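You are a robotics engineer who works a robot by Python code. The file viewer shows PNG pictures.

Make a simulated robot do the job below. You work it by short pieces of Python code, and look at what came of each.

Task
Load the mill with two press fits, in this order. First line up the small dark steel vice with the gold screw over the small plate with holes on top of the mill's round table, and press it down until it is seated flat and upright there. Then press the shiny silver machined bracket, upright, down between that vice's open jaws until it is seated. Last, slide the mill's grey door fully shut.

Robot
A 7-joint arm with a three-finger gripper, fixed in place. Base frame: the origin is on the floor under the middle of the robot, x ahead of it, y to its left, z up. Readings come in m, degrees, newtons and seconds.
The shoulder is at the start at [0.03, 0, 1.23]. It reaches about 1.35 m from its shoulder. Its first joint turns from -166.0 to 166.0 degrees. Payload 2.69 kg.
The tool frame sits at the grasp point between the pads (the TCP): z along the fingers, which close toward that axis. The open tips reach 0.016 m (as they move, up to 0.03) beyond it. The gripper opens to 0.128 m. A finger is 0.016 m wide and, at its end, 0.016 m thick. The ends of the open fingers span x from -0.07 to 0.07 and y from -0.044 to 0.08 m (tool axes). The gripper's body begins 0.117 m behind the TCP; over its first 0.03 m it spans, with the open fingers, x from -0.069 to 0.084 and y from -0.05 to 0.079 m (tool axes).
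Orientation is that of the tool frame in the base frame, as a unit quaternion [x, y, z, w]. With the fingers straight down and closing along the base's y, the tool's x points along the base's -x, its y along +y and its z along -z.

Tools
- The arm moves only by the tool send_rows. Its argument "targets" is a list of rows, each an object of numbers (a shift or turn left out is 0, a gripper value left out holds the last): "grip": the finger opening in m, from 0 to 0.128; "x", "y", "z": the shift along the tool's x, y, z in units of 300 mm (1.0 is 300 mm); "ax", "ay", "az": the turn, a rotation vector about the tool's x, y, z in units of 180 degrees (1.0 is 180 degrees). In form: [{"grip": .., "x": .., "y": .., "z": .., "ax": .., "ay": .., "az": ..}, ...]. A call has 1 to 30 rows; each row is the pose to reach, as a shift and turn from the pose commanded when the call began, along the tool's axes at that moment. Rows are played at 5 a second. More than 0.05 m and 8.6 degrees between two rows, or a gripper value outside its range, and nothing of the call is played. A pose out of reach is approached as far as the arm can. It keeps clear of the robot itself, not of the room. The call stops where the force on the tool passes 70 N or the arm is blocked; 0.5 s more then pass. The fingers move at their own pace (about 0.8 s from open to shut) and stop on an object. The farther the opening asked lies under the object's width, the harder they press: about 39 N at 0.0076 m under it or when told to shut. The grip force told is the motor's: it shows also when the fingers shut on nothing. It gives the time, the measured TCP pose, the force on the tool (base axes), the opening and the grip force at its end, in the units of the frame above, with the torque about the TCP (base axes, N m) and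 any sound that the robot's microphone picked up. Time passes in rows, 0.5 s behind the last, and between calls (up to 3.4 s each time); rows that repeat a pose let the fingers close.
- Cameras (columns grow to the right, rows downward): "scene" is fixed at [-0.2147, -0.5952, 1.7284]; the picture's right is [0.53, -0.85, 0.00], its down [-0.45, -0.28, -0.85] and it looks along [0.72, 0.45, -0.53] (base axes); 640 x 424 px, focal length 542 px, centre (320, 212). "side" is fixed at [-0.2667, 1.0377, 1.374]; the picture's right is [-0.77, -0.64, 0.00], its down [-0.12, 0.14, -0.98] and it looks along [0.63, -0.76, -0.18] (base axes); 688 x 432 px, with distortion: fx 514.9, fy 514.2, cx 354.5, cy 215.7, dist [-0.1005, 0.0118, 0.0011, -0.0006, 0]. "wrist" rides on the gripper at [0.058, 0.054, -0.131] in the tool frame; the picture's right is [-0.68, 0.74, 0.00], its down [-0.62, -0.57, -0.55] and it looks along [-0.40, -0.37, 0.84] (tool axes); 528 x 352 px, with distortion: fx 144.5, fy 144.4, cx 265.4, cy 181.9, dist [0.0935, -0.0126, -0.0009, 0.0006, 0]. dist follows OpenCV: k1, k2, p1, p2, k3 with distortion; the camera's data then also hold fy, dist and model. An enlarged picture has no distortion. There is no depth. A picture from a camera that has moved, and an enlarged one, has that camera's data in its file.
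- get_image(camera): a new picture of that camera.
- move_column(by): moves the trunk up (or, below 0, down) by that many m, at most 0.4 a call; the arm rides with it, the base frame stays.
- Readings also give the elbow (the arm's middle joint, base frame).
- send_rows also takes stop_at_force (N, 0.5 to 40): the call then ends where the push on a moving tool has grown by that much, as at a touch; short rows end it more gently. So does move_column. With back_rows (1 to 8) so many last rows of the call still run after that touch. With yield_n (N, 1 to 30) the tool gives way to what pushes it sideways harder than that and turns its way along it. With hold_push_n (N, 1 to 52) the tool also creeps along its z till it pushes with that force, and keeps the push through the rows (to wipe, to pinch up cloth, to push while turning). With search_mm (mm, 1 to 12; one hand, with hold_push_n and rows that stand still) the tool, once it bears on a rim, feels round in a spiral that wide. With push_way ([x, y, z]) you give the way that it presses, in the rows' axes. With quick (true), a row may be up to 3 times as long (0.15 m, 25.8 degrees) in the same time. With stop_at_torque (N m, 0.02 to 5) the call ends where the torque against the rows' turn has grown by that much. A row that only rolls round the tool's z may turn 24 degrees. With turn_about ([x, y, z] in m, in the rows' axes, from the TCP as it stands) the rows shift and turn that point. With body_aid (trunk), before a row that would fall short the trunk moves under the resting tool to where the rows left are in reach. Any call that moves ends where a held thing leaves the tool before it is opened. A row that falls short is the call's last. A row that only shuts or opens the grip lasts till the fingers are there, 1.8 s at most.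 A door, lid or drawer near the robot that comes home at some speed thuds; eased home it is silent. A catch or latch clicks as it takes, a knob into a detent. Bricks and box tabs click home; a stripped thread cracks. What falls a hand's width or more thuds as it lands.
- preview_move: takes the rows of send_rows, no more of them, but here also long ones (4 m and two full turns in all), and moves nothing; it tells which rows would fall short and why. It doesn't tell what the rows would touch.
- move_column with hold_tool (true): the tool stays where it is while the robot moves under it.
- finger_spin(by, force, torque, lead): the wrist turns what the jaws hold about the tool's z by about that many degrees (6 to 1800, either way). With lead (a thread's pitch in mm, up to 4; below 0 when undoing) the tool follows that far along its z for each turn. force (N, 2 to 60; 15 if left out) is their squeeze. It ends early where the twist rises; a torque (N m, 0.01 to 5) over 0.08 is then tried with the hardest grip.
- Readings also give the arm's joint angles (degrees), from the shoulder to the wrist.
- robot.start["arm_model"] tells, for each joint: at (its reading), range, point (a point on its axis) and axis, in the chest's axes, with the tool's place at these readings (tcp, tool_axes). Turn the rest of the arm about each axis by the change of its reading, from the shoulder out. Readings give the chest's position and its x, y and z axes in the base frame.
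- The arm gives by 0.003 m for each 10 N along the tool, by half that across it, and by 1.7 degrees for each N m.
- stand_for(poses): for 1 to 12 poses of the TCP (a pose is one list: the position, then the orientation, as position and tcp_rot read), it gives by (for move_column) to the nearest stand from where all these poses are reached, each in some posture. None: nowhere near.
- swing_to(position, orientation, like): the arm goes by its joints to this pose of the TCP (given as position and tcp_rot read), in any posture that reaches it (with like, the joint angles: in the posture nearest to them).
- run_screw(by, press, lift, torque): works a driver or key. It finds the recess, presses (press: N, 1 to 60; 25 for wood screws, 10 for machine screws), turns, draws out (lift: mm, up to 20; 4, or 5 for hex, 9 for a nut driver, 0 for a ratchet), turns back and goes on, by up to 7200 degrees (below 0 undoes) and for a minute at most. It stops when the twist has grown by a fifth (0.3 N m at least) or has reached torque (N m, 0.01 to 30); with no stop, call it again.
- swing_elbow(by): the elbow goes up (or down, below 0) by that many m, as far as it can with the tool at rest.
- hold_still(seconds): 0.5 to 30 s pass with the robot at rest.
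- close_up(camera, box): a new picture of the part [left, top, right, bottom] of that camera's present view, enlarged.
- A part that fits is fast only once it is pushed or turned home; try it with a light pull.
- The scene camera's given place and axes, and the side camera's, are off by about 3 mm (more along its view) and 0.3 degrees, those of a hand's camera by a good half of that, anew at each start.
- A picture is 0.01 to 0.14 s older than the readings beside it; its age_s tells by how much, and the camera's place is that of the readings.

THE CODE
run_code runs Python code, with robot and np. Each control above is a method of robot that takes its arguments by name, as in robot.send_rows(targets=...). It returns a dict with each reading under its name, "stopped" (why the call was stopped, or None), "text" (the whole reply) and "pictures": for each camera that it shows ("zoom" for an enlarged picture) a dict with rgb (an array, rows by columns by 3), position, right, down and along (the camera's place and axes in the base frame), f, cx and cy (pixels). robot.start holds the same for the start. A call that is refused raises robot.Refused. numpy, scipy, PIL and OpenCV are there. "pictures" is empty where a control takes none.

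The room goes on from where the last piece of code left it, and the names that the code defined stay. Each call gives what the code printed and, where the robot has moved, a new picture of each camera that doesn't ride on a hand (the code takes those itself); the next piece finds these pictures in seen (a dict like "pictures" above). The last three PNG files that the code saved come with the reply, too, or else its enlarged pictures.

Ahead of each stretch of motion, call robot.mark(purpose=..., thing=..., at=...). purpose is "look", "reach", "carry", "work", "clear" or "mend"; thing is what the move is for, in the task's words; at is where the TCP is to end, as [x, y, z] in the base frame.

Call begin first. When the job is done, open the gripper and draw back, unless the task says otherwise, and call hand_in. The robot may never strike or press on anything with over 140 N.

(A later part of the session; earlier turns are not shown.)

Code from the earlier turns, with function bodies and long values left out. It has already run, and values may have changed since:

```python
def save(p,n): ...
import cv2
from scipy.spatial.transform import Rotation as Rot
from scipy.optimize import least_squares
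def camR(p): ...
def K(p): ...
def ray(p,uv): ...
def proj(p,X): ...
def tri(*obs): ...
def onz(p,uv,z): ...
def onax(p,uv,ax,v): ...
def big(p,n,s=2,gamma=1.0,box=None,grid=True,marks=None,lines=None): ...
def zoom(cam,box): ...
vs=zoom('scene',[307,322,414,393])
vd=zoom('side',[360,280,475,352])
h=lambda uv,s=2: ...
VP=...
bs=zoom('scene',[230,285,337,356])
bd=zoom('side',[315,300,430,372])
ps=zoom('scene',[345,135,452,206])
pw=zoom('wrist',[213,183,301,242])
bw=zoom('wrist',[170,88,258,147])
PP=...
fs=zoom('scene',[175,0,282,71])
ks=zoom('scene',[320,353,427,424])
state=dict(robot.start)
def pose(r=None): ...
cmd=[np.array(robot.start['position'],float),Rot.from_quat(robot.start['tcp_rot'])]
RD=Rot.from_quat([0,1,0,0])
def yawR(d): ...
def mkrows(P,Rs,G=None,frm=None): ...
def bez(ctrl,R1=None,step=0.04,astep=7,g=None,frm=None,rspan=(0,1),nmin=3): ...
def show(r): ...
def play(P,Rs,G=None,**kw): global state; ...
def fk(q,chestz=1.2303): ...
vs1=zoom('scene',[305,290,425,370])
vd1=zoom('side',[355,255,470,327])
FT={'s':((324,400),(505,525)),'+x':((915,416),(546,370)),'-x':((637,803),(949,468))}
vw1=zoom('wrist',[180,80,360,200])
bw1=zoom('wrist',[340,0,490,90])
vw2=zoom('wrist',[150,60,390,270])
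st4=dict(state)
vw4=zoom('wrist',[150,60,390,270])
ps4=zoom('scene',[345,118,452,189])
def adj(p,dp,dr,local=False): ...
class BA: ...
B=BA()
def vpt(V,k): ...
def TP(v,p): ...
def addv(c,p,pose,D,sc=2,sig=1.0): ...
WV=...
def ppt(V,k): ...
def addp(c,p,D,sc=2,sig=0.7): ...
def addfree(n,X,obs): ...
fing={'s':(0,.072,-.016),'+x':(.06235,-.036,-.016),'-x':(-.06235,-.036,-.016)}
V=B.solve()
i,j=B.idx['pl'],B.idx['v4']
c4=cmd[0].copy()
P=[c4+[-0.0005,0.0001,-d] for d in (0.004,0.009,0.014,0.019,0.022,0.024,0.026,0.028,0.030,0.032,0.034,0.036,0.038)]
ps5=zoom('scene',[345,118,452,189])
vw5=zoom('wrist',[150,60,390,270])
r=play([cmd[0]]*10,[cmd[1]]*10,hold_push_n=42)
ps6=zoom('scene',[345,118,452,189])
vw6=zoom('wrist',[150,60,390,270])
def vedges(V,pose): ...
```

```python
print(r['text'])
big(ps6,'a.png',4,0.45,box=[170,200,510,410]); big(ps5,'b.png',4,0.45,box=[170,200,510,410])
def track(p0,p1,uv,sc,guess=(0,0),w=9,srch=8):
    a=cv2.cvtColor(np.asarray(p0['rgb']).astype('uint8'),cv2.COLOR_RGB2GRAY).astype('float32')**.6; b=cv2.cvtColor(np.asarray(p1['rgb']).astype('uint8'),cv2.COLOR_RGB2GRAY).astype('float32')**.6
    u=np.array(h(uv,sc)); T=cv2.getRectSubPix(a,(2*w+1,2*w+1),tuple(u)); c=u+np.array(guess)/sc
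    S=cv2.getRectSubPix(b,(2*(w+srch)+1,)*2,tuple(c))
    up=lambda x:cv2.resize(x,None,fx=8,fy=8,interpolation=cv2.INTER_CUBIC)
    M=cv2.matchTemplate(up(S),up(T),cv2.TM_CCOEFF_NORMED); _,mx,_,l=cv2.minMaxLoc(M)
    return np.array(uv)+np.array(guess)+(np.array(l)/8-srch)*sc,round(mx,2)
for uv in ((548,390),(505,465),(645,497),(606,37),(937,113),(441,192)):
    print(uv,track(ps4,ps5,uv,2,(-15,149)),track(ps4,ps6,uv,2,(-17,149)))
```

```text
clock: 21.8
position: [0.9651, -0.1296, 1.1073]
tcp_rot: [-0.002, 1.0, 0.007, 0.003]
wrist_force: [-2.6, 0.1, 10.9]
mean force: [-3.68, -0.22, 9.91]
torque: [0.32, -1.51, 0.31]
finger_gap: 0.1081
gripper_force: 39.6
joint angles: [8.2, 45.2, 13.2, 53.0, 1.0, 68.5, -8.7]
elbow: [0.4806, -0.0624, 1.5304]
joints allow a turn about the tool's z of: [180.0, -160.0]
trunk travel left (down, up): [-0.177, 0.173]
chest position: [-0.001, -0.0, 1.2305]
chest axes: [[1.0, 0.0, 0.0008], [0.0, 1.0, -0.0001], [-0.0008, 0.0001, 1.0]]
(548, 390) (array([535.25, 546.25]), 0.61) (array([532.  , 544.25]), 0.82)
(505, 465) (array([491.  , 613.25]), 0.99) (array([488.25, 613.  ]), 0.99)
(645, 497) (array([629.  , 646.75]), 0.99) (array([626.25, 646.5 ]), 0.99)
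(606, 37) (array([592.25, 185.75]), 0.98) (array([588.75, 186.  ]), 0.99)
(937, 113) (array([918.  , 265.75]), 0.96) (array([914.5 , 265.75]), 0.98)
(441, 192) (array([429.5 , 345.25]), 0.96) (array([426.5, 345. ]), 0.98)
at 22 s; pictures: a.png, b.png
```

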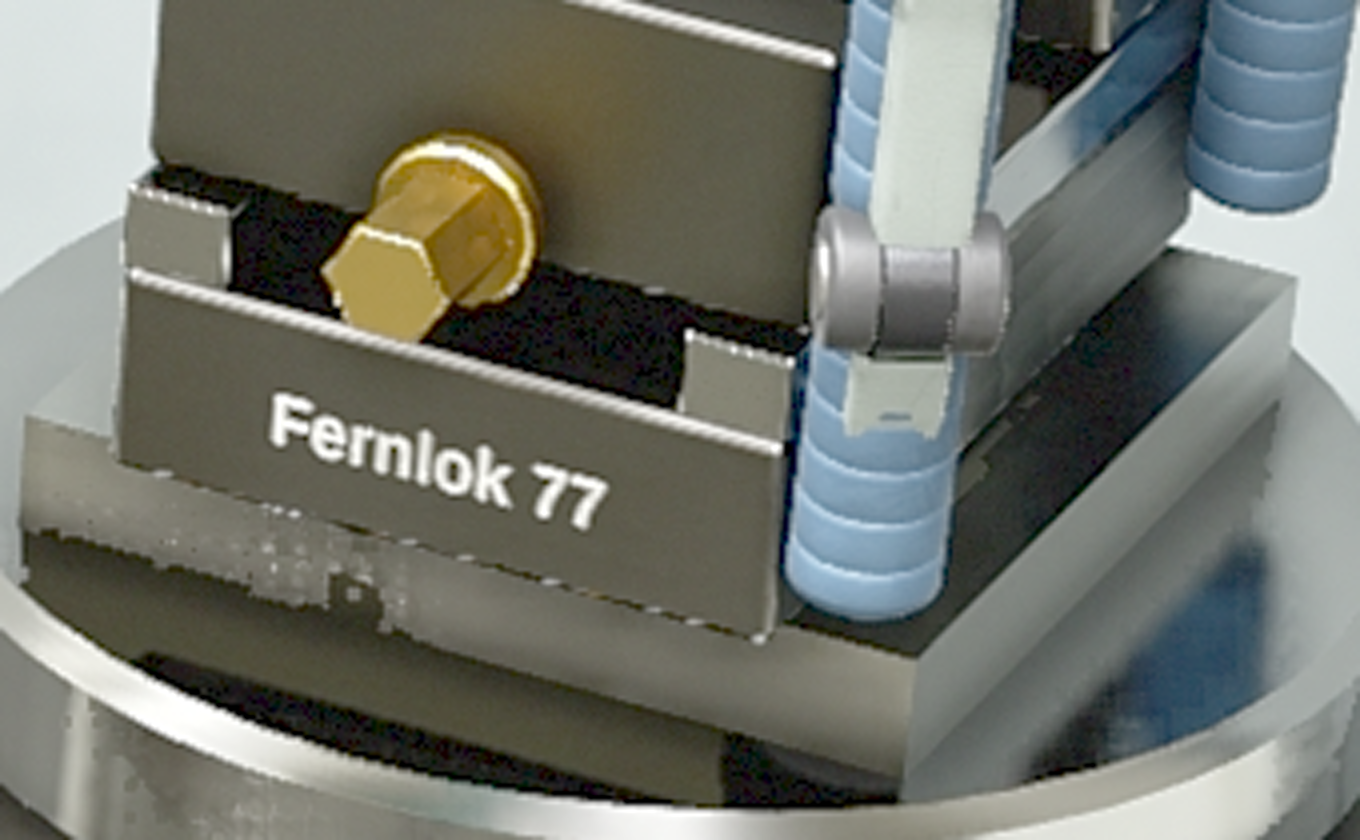

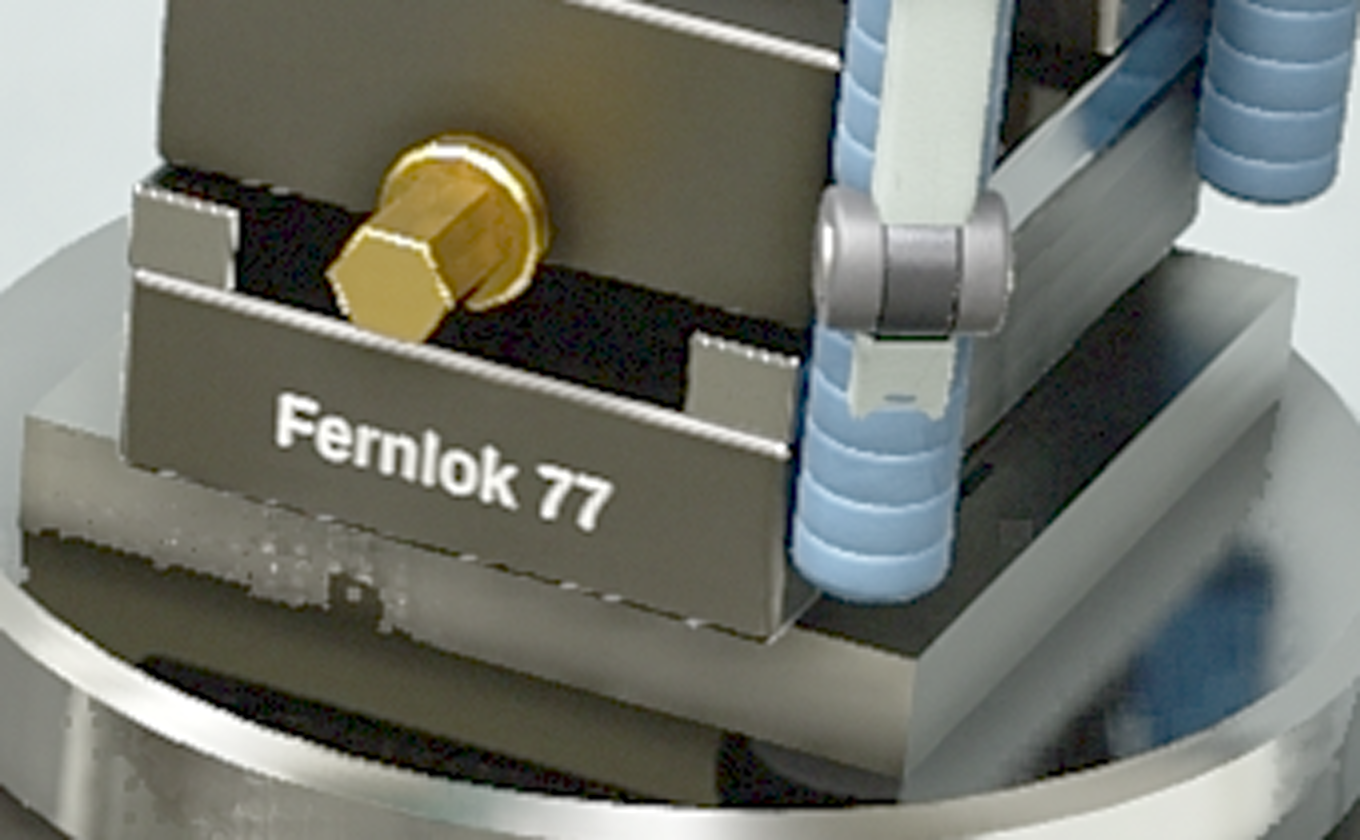

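```python
SV={'n+-':(464,149),'n++':(492,125),'f+-':(606,37),'f++':(633,16),'f--':(937,113),'f-+':(964,89),'r+-':(420,343),'jaw n+-':(441,192),'jaw f+-':(599,69),'jaw f--':(924,143)}
for n,psx,vwx,c in (('5',ps5,vw5,(712,64)),('6',ps6,vw6,(709,67))):
    B.var('v'+n,[.965,-.115,1.078,0,0,0],[.02]*3+[.01]*3)
    D={k:track(ps4,psx,uv,2,(-15,150),w=6,srch=5) for k,uv in SV.items()}; D={k:v[0] for k,v in D.items() if v[1]>0.9}
    addv('scene',psx,'v'+n,D)
    D2={k:track(vw4,vwx,uv,2.5,(0,0),w=6,srch=5) for k,uv in WV.items()}; D2={k:v[0] for k,v in D2.items() if v[1]>0.85}
    addv('w'+n,vwx,'v'+n,D2,2.5); addp('w'+n,vwx,{'c-+':c},2.5); print(len(D),len(D2))
addfree('tscrew',[.965,.04,.97],[('w4',vw4,(995,177),2.5),('w5',vw5,(1033,187),2.5),('w6',vw6,(1024,190),2.5),('w0',pw,(871,146),2)])
V=B.solve()
for n in '456':
    i,j=B.idx['pl'],B.idx['v'+n]; print('vice - plate',V['v'+n]-V['pl'],np.sqrt(np.diag(B.cov[i,i]+B.cov[j,j]-B.cov[i,j]-B.cov[j,i])))
print(V['pl'],V['tscrew'])
```

```text
9 7
9 7
rms 0.4840882026865566 [('scene', 'v4b--', array([-2.1, -0.2]))]
vice - plate [ 0.0005 -0.0001  0.0358 -0.0038 -0.0012  0.0022] [0.0005 0.0003 0.0004 0.0031 0.003  0.0033]
vice - plate [-0.0001  0.0004  0.0012  0.0012 -0.0013  0.0024] [0.0005 0.0003 0.0004 0.0043 0.0044 0.0038]
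vice - plate [-0.0003  0.0011  0.001   0.0016 -0.0011  0.0031] [0.0005 0.0003 0.0004 0.0043 0.0044 0.0038]
[ 0.9651 -0.115   1.077   0.      0.     -0.0005] [1.0363 0.0166 0.9561]
at 22 s; pictures: none, as the robot has not moved
```

```python
robot.mark(purpose='work',thing='press the vice onto the plate',at=[0.965,-0.13,1.106])
def rel(rows,**kw):
    global state
    r=robot.send_rows(targets=rows,**kw); state=r; cmd[:]=pose(r); show(r)
    known=('clock','position','tcp_rot','wrist_force','torque','finger_gap','gripper_force','joint','elbow','trunk','chest')
    for l in r['text'].split('\n'):
        if not l.startswith(known): print('  >',l)
    return r
r=rel([dict(z=d/300) for d in (1.5,3,4.5,6,7,7,7)],stop_at_force=38)
ps7=zoom('scene',[345,118,452,189]); vw7=zoom('wrist',[150,60,390,270])
for uv in ((488,613),(626,646),(589,186),(914,266),(426,345),(463,144),(1069,161),(818,355)):
    print(uv,track(ps6,ps7,uv,2,(0,4),srch=12))
big(B.cam(V,'scene',ps7),'a.png',2,0.55,lines=vedges(V,V['pl']))
```

```text
t 23.4 pos [ 0.9653 -0.1302  1.1068] rot vs down [ 1.03 -0.57  0.11] F [-4.9, -1.3, 19.0] T [0.33, -1.32, 0.16] gap 0.1081 gf 38.9 q [8.2, 45.2, 13.3, 53.0, 1.3, 68.2, -8.8] elbow [0.4782, -0.0656, 1.5316] chest 1.23 STOP None
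  > mean force: [-7.84, -1.37, 23.99]
(488, 613) (array([487., 613.]), 1.0)
(626, 646) (array([625., 646.]), 1.0)
(589, 186) (array([588.5, 185.5]), 0.99)
(914, 266) (array([913.75, 265.75]), 0.98)
(426, 345) (array([425., 345.]), 0.99)
(463, 144) (array([462.75, 149.5 ]), 0.97)
(1069, 161) (array([1069.75,  168.  ]), 0.99)
(818, 355) (array([817.75, 364.25]), 0.99)
at 23 s; pictures: scene, side, a.png
```

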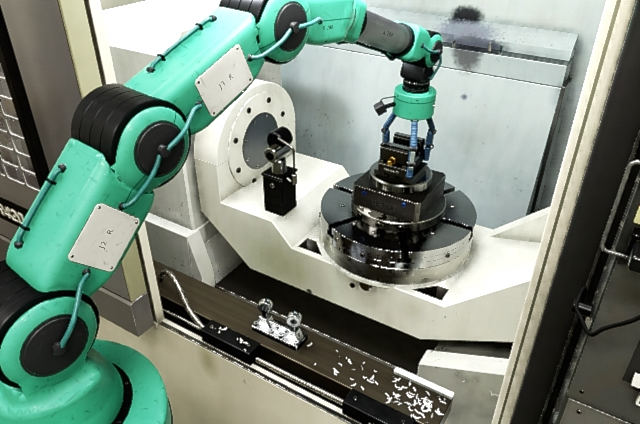

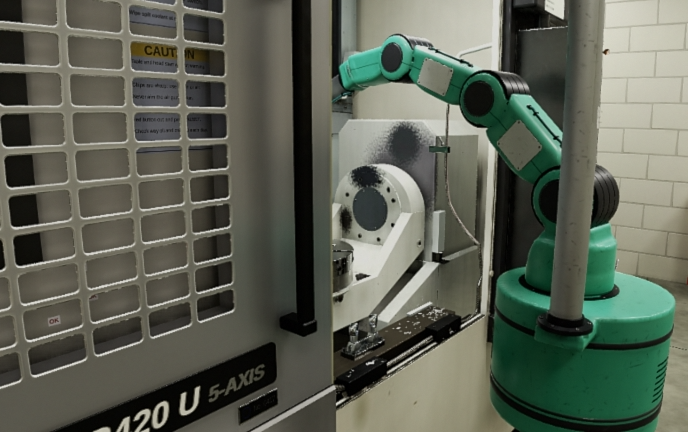

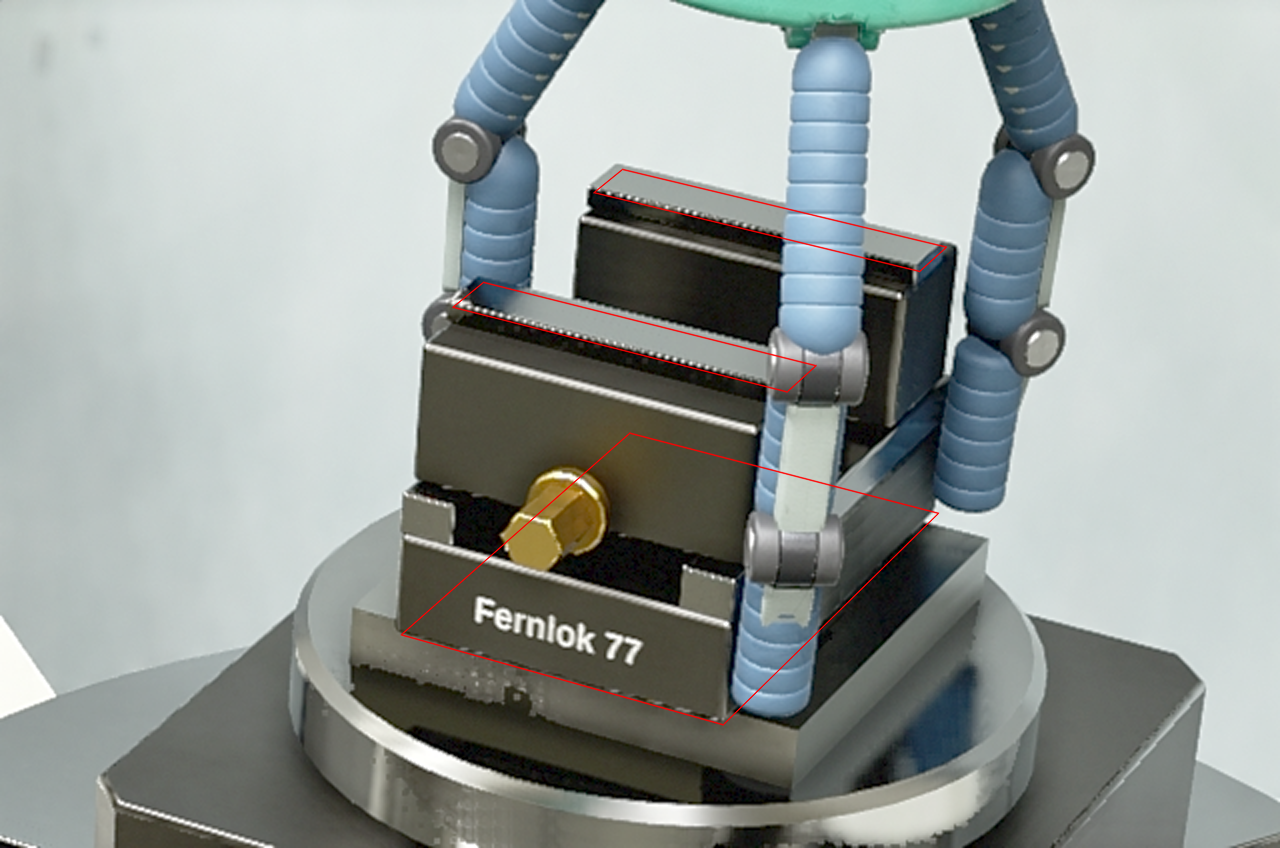

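```python
robot.mark(purpose='work',thing='light pull on the vice to check the fit',at=[0.965,-0.13,1.108])
r=rel([dict(z=-d/300) for d in (3,6,9,11,13,14.5,15.5,15.5,15.5)])
ps8=zoom('scene',[345,118,452,189])
for uv in ((488,613),(626,646),(589,186),(914,266),(426,345),(463,144),(1069,161),(818,355)):
    print(uv,track(ps6,ps8,uv,2,(0,-4),srch=14))
big(B.cam(V,'scene',ps8),'a.png',2,0.55,lines=vedges(V,V['pl']))
```

```text
t 25.2 pos [ 0.9652 -0.13    1.1067] rot vs down [ 0.34 -0.34  0.11] F [5.7, 0.2, -4.7] T [0.13, 0.49, -0.2] gap 0.1075 gf 38.5 q [8.0, 45.0, 13.3, 53.2, 0.5, 68.3, -8.2] elbow [0.4787, -0.0615, 1.5306] chest 1.2303 STOP None
  > mean force: [1.25, 0.79, -0.29]
(488, 613) (array([485.75, 613.25]), 1.0)
(626, 646) (array([623.5, 646.5]), 0.99)
(589, 186) (array([588.5 , 186.25]), 0.98)
(914, 266) (array([913.5 , 266.75]), 0.97)
(426, 345) (array([423.75, 345.25]), 0.98)
(463, 144) (array([460.5 , 152.75]), 0.98)
(1069, 161) (array([1066.  ,  167.25]), 0.98)
(818, 355) (array([812.75, 359.5 ]), 0.99)
at 25 s; pictures: scene, side, a.png
```

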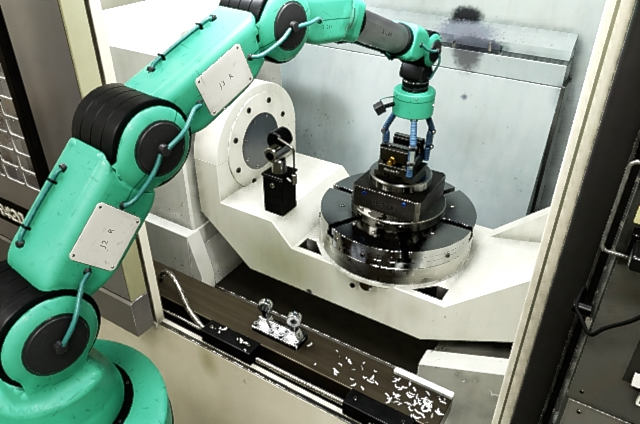

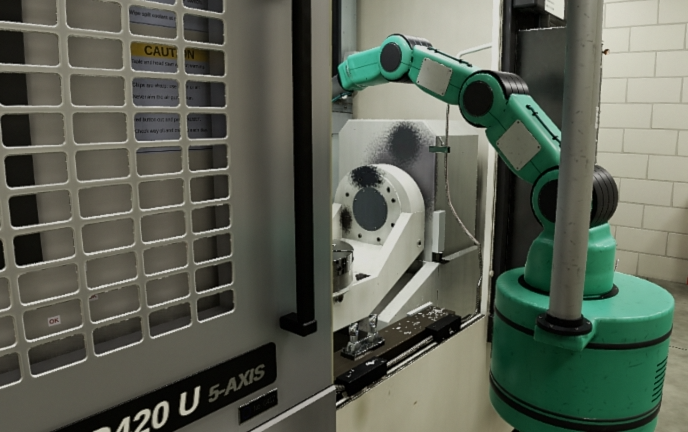

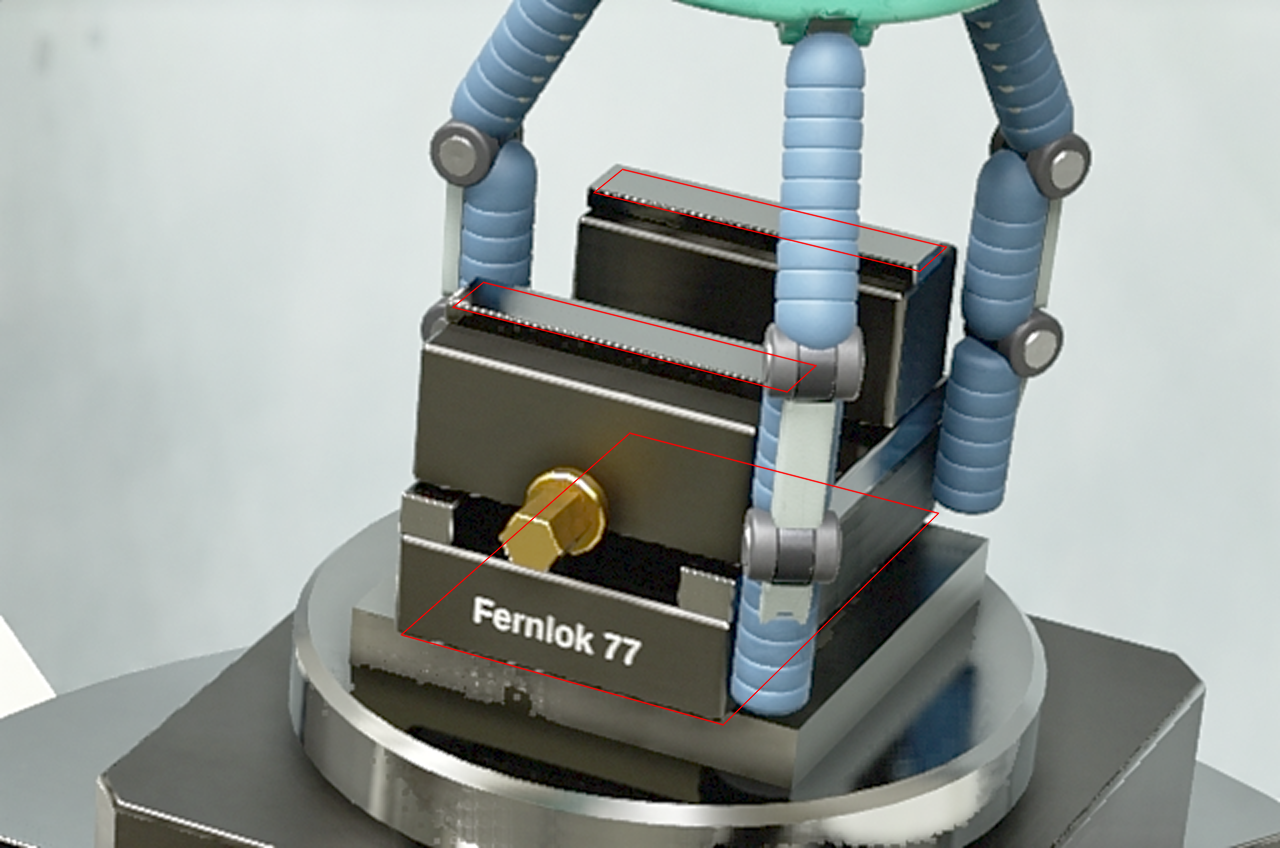

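```python
robot.mark(purpose='work',thing='light pull on the vice to check the fit',at=[0.965,-0.13,1.108])
r=rel([dict(z=-d/300) for d in (3,6,8,10,11.5,12.5,12.5,12.5)],stop_at_force=28)
ps9=zoom('scene',[345,118,452,189])
for uv in ((488,613),(626,646),(589,186),(914,266),(426,345),(463,144),(1069,161),(818,355)):
    print(uv,track(ps6,ps9,uv,2,(0,-8),srch=16))
big(B.cam(V,'scene',ps9),'a.png',2,0.55,lines=vedges(V,V['pl']))
```

```text
t 27.0 pos [ 0.9652 -0.1306  1.1068] rot vs down [ 0.23 -0.23  0.  ] F [4.2, -0.5, -19.9] T [-0.13, -0.58, -0.16] gap 0.1075 gf 38.6 q [8.0, 44.7, 13.4, 53.5, 0.3, 68.1, -8.1] elbow [0.4775, -0.0624, 1.5338] chest 1.229 STOP None
  > mean force: [5.66, 0.17, -20.46]
(488, 613) (array([488.75, 614.  ]), 0.99)
(626, 646) (array([626.5 , 647.25]), 0.99)
(589, 186) (array([591.25, 187.25]), 0.99)
(914, 266) (array([916.  , 267.25]), 0.98)
(426, 345) (array([426.25, 346.  ]), 0.97)
(463, 144) (array([462., 154.]), 0.97)
(1069, 161) (array([1067.25,  167.25]), 0.98)
(818, 355) (array([814.25, 360.5 ]), 0.99)
at 27 s; pictures: scene, side, a.png
```

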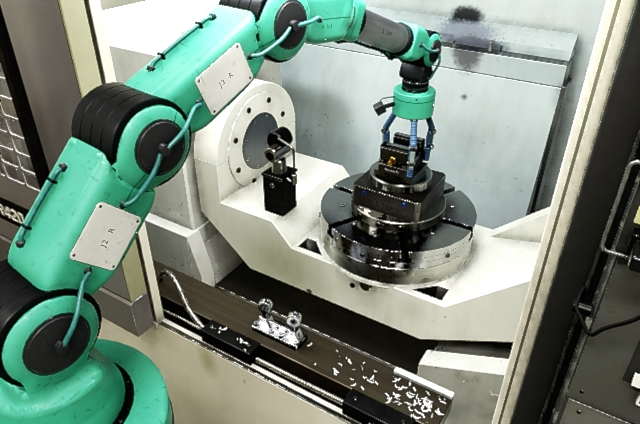

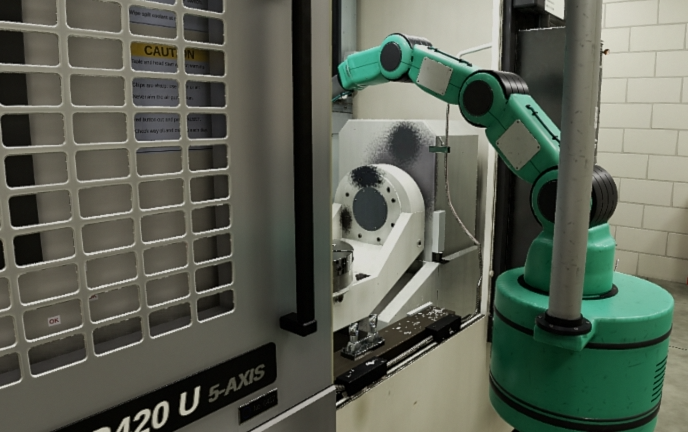

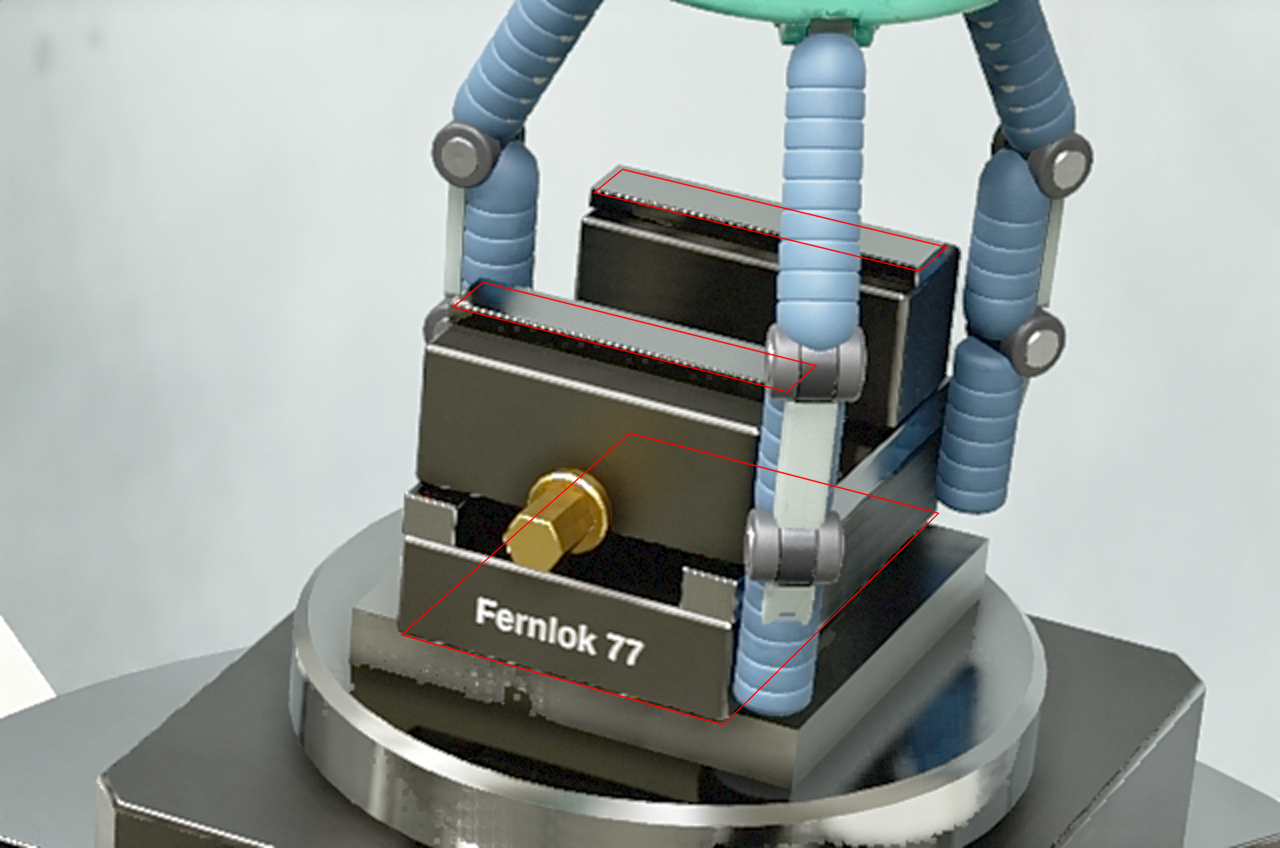

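```python
r=rel([dict(z=-d/300) for d in (2,4,6,7.5,7.5,7.5)],stop_at_force=12)
ps10=zoom('scene',[345,118,452,189])
for uv in ((488,613),(626,646),(589,186),(914,266),(426,345),(463,144),(1069,161),(818,355)):
    print(uv,track(ps6,ps10,uv,2,(0,-8),srch=16))
big(B.cam(V,'scene',ps10),'a.png',2,0.55,lines=vedges(V,V['pl']))
```

```text
t 28.4 pos [ 0.9646 -0.1318  1.1084] rot vs down [-0.11  0.    0.  ] F [5.3, 0.7, -26.9] T [-0.4, -0.21, -0.08] gap 0.1075 gf 39.2 q [7.9, 44.9, 13.2, 53.1, -0.2, 68.8, -7.8] elbow [0.4785, -0.0611, 1.5323] chest 1.229 STOP None
  > mean force: [5.74, 0.16, -27.15]
(488, 613) (array([490.75, 601.5 ]), 0.99)
(626, 646) (array([629.  , 633.75]), 0.99)
(589, 186) (array([592.25, 176.5 ]), 0.99)
(914, 266) (array([918. , 254.5]), 0.98)
(426, 345) (array([427.5 , 332.75]), 0.97)
(463, 144) (array([463.5, 142.5]), 0.97)
(1069, 161) (array([1068.5 ,  154.25]), 0.98)
(818, 355) (array([816.  , 342.75]), 0.99)
at 28 s; pictures: scene, side, a.png
```

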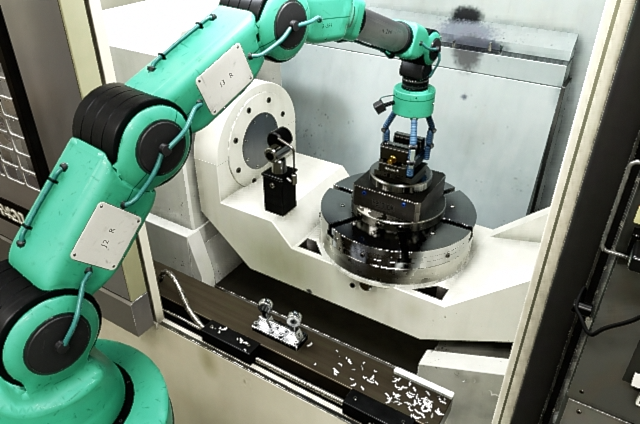

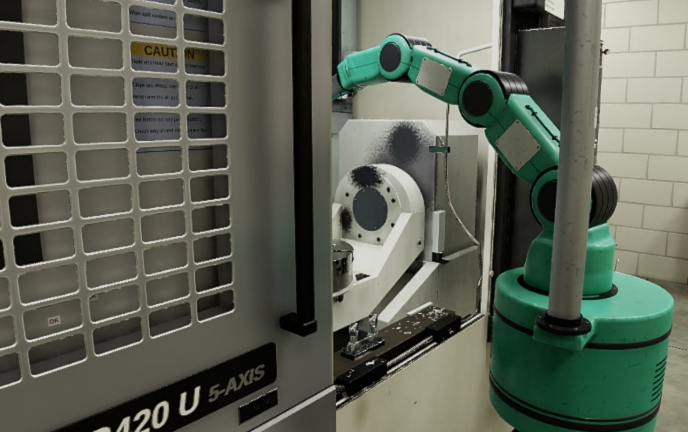

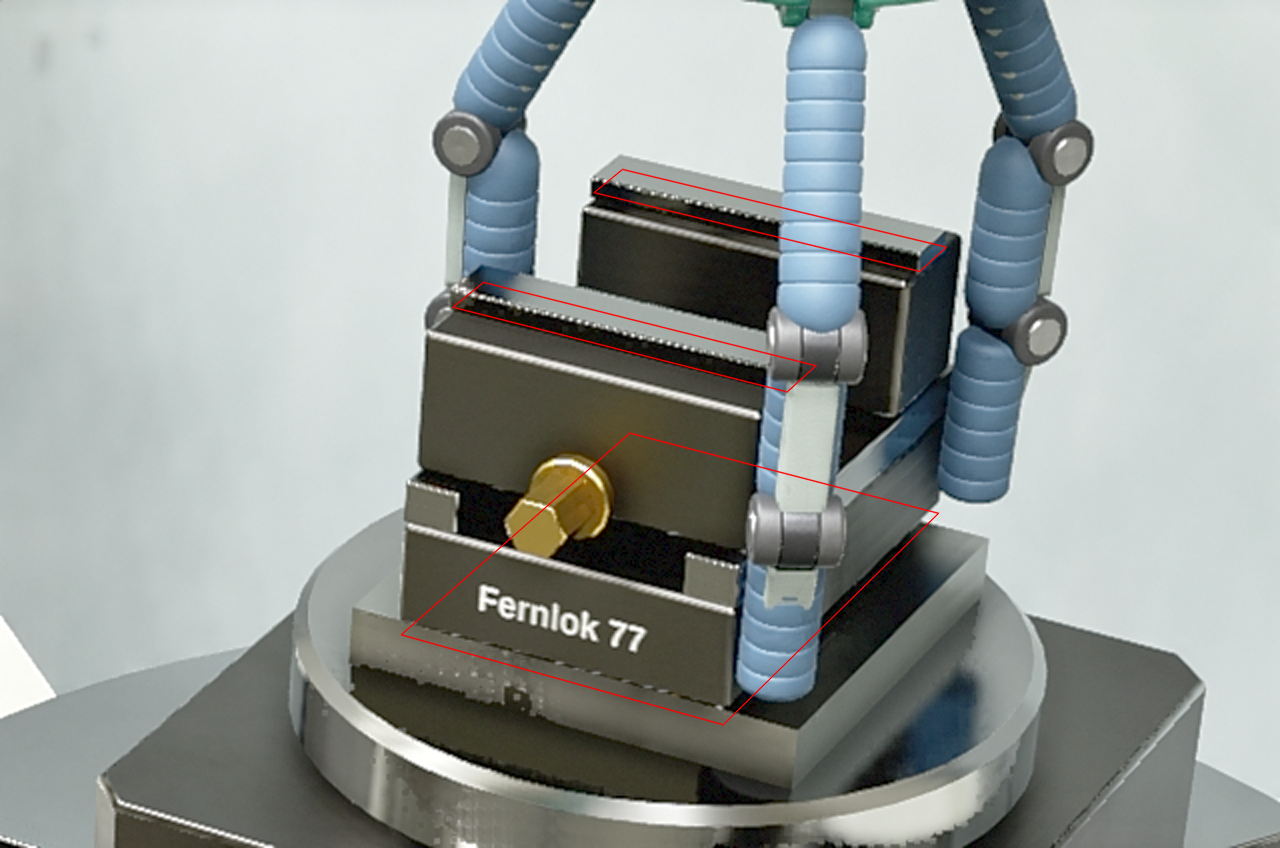

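```python
robot.mark(purpose='mend',thing='lift the vice clear to press it home again',at=[0.965,-0.131,1.13])
r=rel([dict(z=-d/300,x=-x/300) for d,x in ((2,.5),(6,.7),(12,.7),(18,.7),(22,.7),(23,.7))])
ps11=zoom('scene',[345,118,452,189]); vw11=zoom('wrist',[150,60,390,270])
big(ps11,'a.png',2,0.55); big(vw11,'c.png',2.5,0.6)
```

```text
t 30.1 pos [ 0.9659 -0.1298  1.1374] rot vs down [-0.11  0.11  0.  ] F [-0.1, 0.1, -25.5] T [-0.39, -0.03, 0.04] gap 0.1075 gf 39.1 q [7.8, 44.6, 12.1, 52.2, -0.2, 71.3, -7.8] elbow [0.4754, -0.0623, 1.5408] chest 1.229 STOP None
at 30 s; pictures: scene, side, a.png, c.png
```

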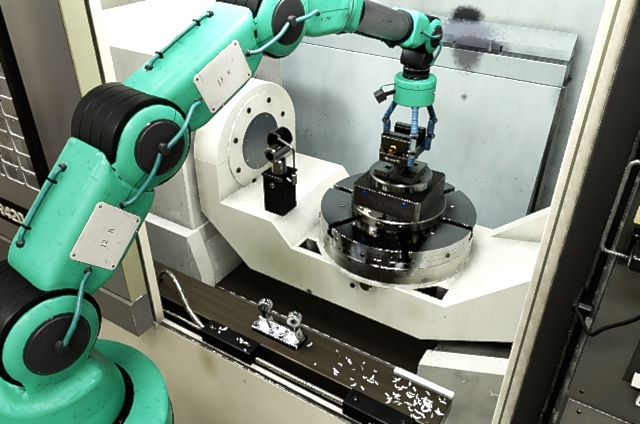

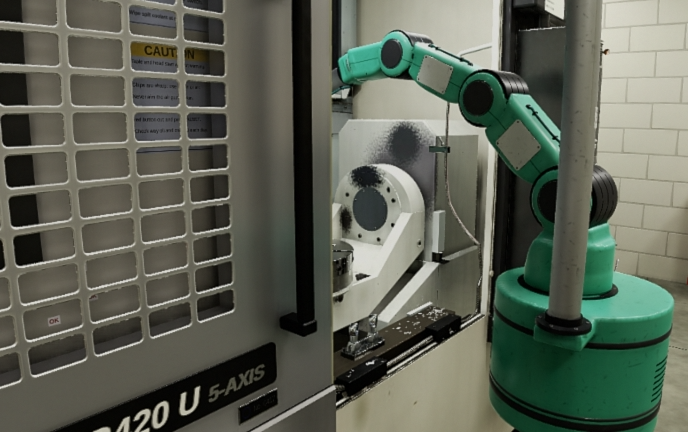

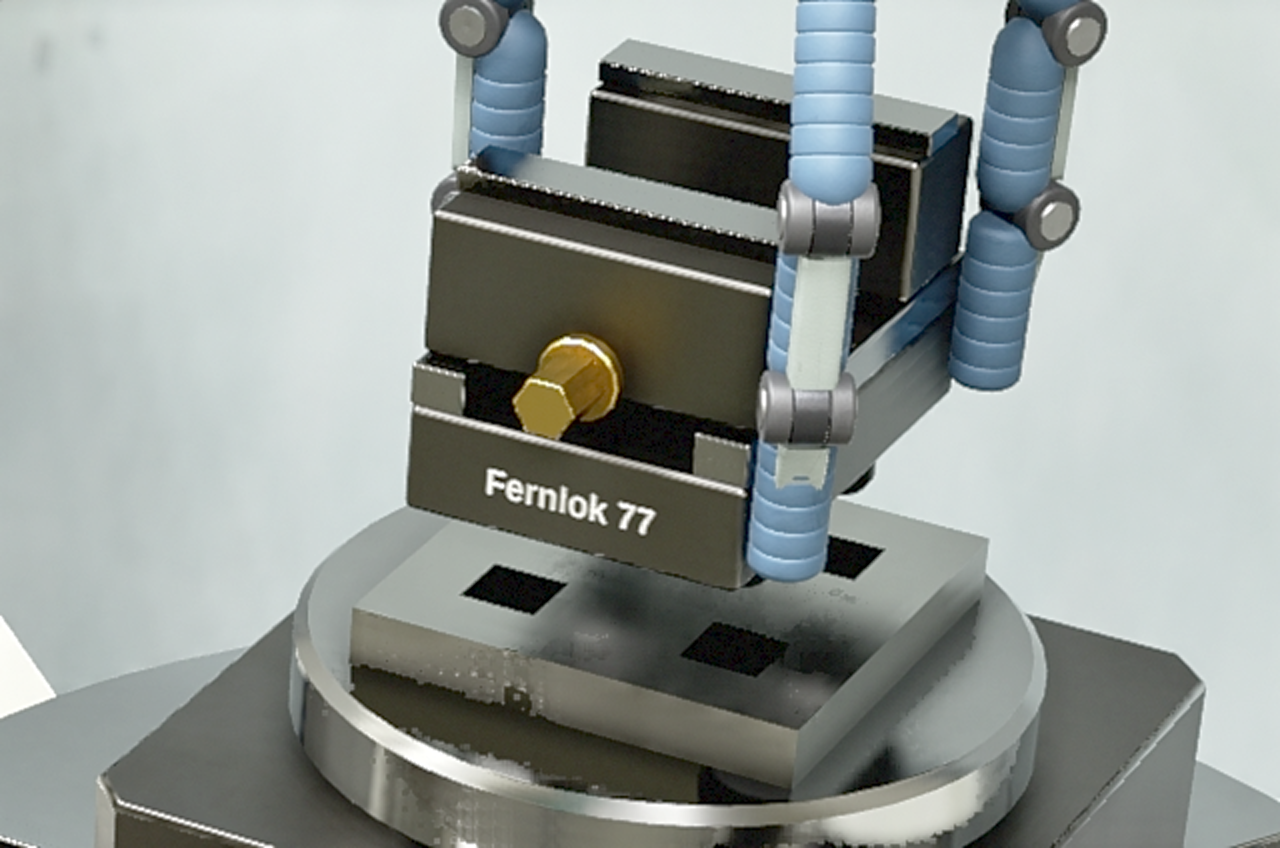

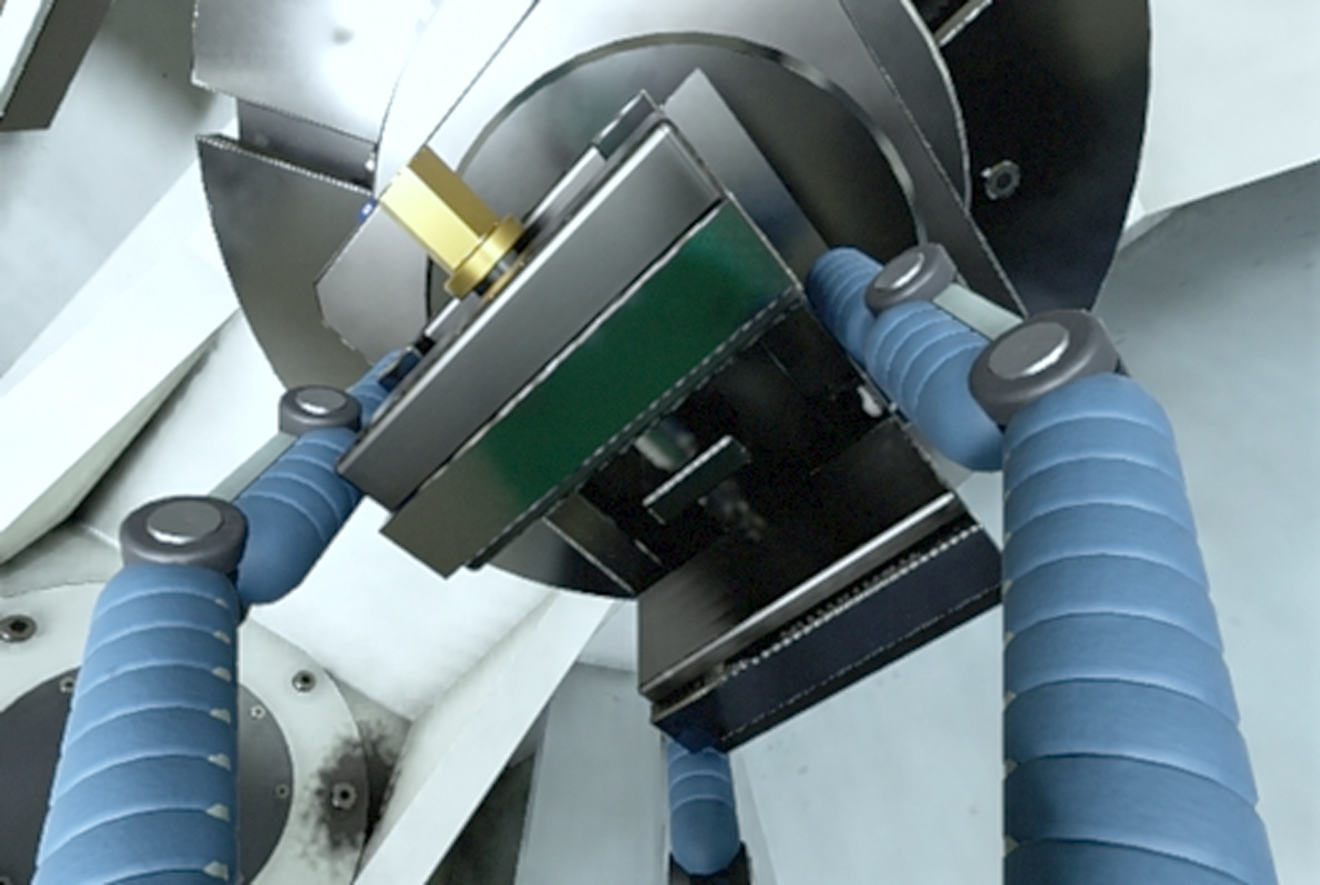

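```python
def addvice(n,psx,vwx,c,guess,ts=None):
    B.var('v'+n,[.965,-.115,1.09,0,0,0],[.02]*3+[.01]*3)
    D={k:track(ps4,psx,uv,2,guess,w=6,srch=5) for k,uv in SV.items()}; D={k:v[0] for k,v in D.items() if v[1]>0.9}
    addv('scene',psx,'v'+n,D)
    D2={k:track(vw4,vwx,uv,2.5,(0,3),w=6,srch=6) for k,uv in WV.items()}; D2={k:v[0] for k,v in D2.items() if v[1]>0.85}
    addv('w'+n,vwx,'v'+n,D2,2.5); addp('w'+n,vwx,{'c-+':track(vw4,vwx,(699,66),2.5,np.array(c)-(699,66))[0]},2.5); print(len(D),len(D2))
    if ts: B.add('w'+n,vwx,ts,lambda V:V['tscrew'],2.5)
addvice('11',ps11,vw11,(699,68),(-6,22),(1001,179))
V=B.solve()
for n in ('4','5','6','11'): print(n,'vice - plate',V['v'+n]-V['pl'])
print(V['v4'][:3]-st4['position'],V['v11'][:3]-state['position'])
```

```text
8 10
rms 0.48999685520373326 [('scene', 'v4b--', array([-2.1, -0.2]))]
4 vice - plate [ 0.0004 -0.0001  0.0358 -0.0037 -0.0011  0.0022]
5 vice - plate [-0.0001  0.0004  0.0012  0.0012 -0.0011  0.0024]
6 vice - plate [-0.0003  0.0011  0.001   0.0015 -0.0009  0.0031]
11 vice - plate [ 0.0001  0.0011  0.0304 -0.0035  0.0074  0.0015]
[ 0.0007  0.0156 -0.0307] [-0.0007  0.016  -0.03  ]
at 30 s; pictures: none, as the robot has not moved
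```

```python
robot.mark(purpose='mend',thing='set the vice back into the plate',at=[0.9655,-0.131,1.107])
cmd[:]=[np.array(state['position']),RD]
c=cmd[0].copy(); R1=Rot.from_rotvec([0.002,-0.006,-0.001])*RD
P=[c+[-0.0001,-0.001,-d] for d in (0.004,0.009,0.014,0.018,0.021,0.024,0.027,0.030,0.032,0.0335)]
r=play(P,[R1]*len(P),stop_at_force=25)
ps12=zoom('scene',[345,118,452,189]); vw12=zoom('wrist',[150,60,390,270])
for uv in ((488,613),(626,646),(589,186),(914,266),(426,345),(463,144),(1069,161),(818,355)):
    print(uv,track(ps6,ps12,uv,2,(0,0),srch=16))
big(B.cam(V,'scene',ps12),'a.png',2,0.55,lines=vedges(V,V['pl']))
```

```text
t 32.6 pos [ 0.9656 -0.1312  1.1064] rot vs down [ 0.34 -0.34  0.11] F [1.9, 1.3, -16.8] T [-0.79, 0.53, 0.19] gap 0.1075 gf 38.9 q [8.1, 44.7, 13.5, 53.4, 0.4, 68.0, -8.3] elbow [0.4777, -0.0619, 1.5324] chest 1.2291 STOP None
  > joints allow a turn about the tool's z of: [180.0, -160.0]
(488, 613) (array([492.75, 614.75]), 1.0)
(626, 646) (array([630.75, 647.75]), 1.0)
(589, 186) (array([594.75, 187.  ]), 0.99)
(914, 266) (array([920. , 267.5]), 0.99)
(426, 345) (array([430.25, 346.5 ]), 0.96)
(463, 144) (array([466.25, 154.75]), 0.96)
(1069, 161) (array([1071.25,  167.5 ]), 0.98)
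(818, 355) (array([819.25, 360.75]), 0.99)
at 33 s; pictures: scene, side, a.png
```

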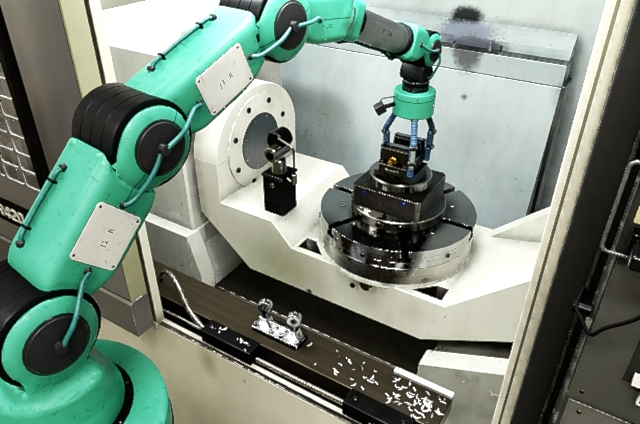

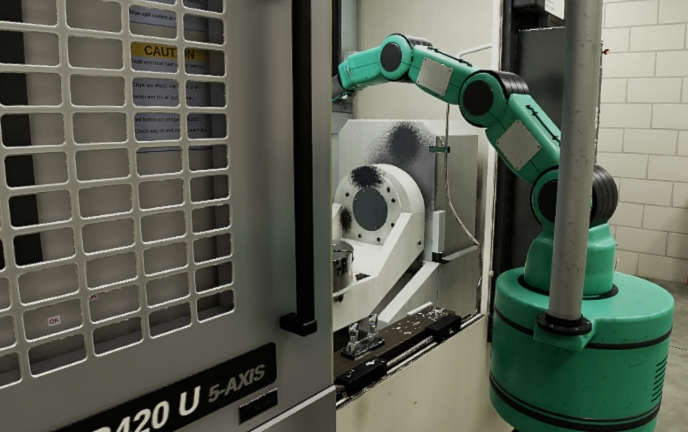

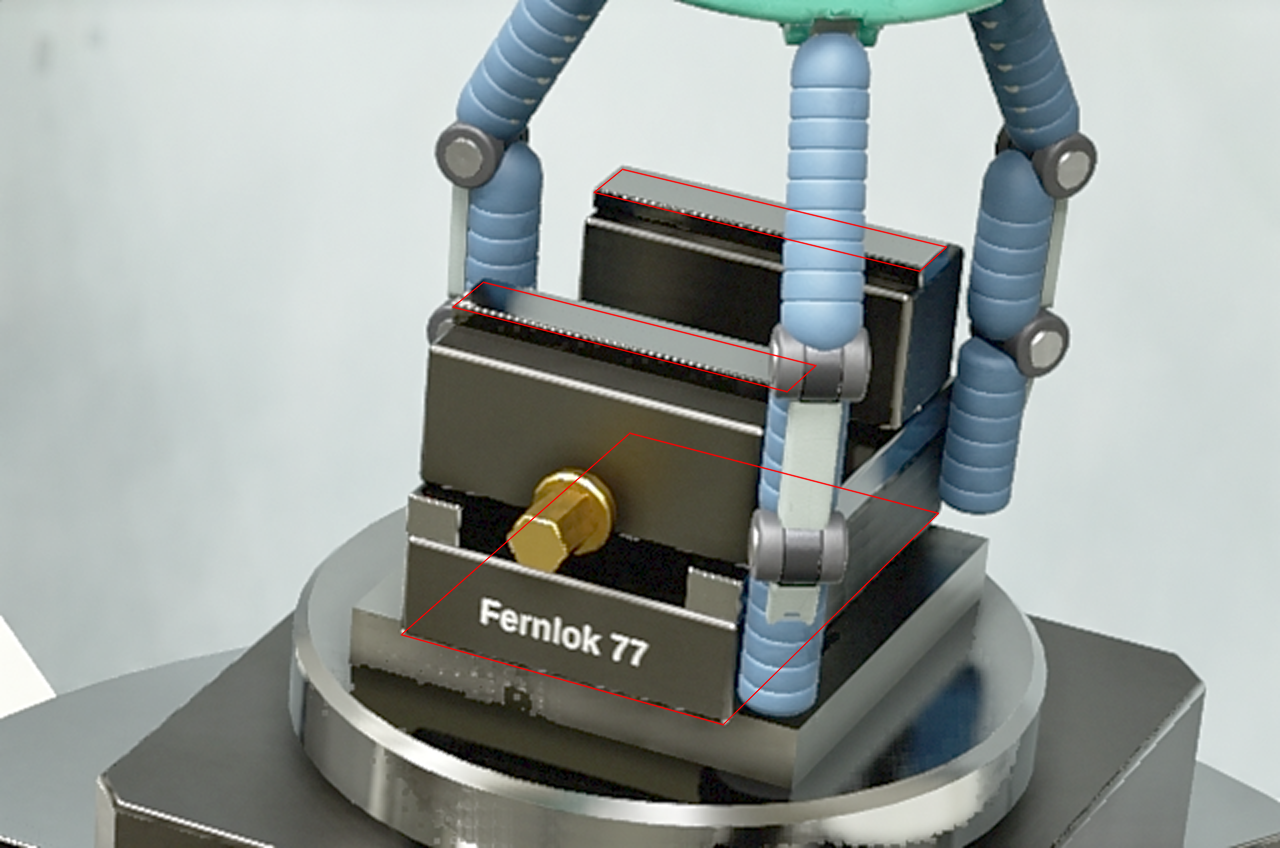

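```python
robot.mark(purpose='reach',thing="vice's jaws, to press the vice home",at=[0.965,-0.095,1.183])
c=cmd[0].copy()
P=[c,c+[0,0,0.001],c+[0,0,0.003]];G=[0.126]*3;Rs=[cmd[1]]*3
for p,g in (([0.9655,-0.131,1.118],.126),([0.9653,-0.131,1.14],.126),([0.965,-0.131,1.165],.126),([0.965,-0.129,1.184],.124),([0.965,-0.118,1.192],.10),([0.965,-0.104,1.192],.075),([0.965,-0.097,1.189],.064),([0.965,-0.095,1.184],.064)):
    P.append(np.array(p));G.append(g);Rs.append(RD)
r=play(P,Rs,G)
ps13=zoom('scene',[345,118,452,189]); vw13=zoom('wrist',[150,60,390,270])
for uv in ((488,613),(626,646),(589,186),(914,266),(426,345)):
    print(uv,track(ps6,ps13,uv,2,(0,0),srch=16))
big(B.cam(V,'scene',ps13),'a.png',2,0.55,lines=vedges(V,V['pl'])); big(vw13,'c.png',2.5,0.6)
```

```text
t 36.6 pos [ 0.9644 -0.0949  1.1825] rot vs down [ 0.11 -0.11  0.  ] F [0.4, 0.6, -0.8] T [0.0, 0.04, 0.01] gap 0.0636 gf 0.0 q [5.8, 42.9, 11.0, 51.9, 0.0, 74.1, -5.8] elbow [0.4639, -0.0448, 1.5577] chest 1.2298 STOP None
  > joints allow a turn about the tool's z of: [170.0, -160.0]
(488, 613) (array([491.25, 614.  ]), 0.99)
(626, 646) (array([629.  , 647.25]), 0.99)
(589, 186) (array([591.75, 186.75]), 0.91)
(914, 266) (array([896.25, 262.5 ]), 0.8)
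(426, 345) (array([428.  , 372.25]), 0.82)
at 37 s; pictures: scene, side, a.png, c.png
```

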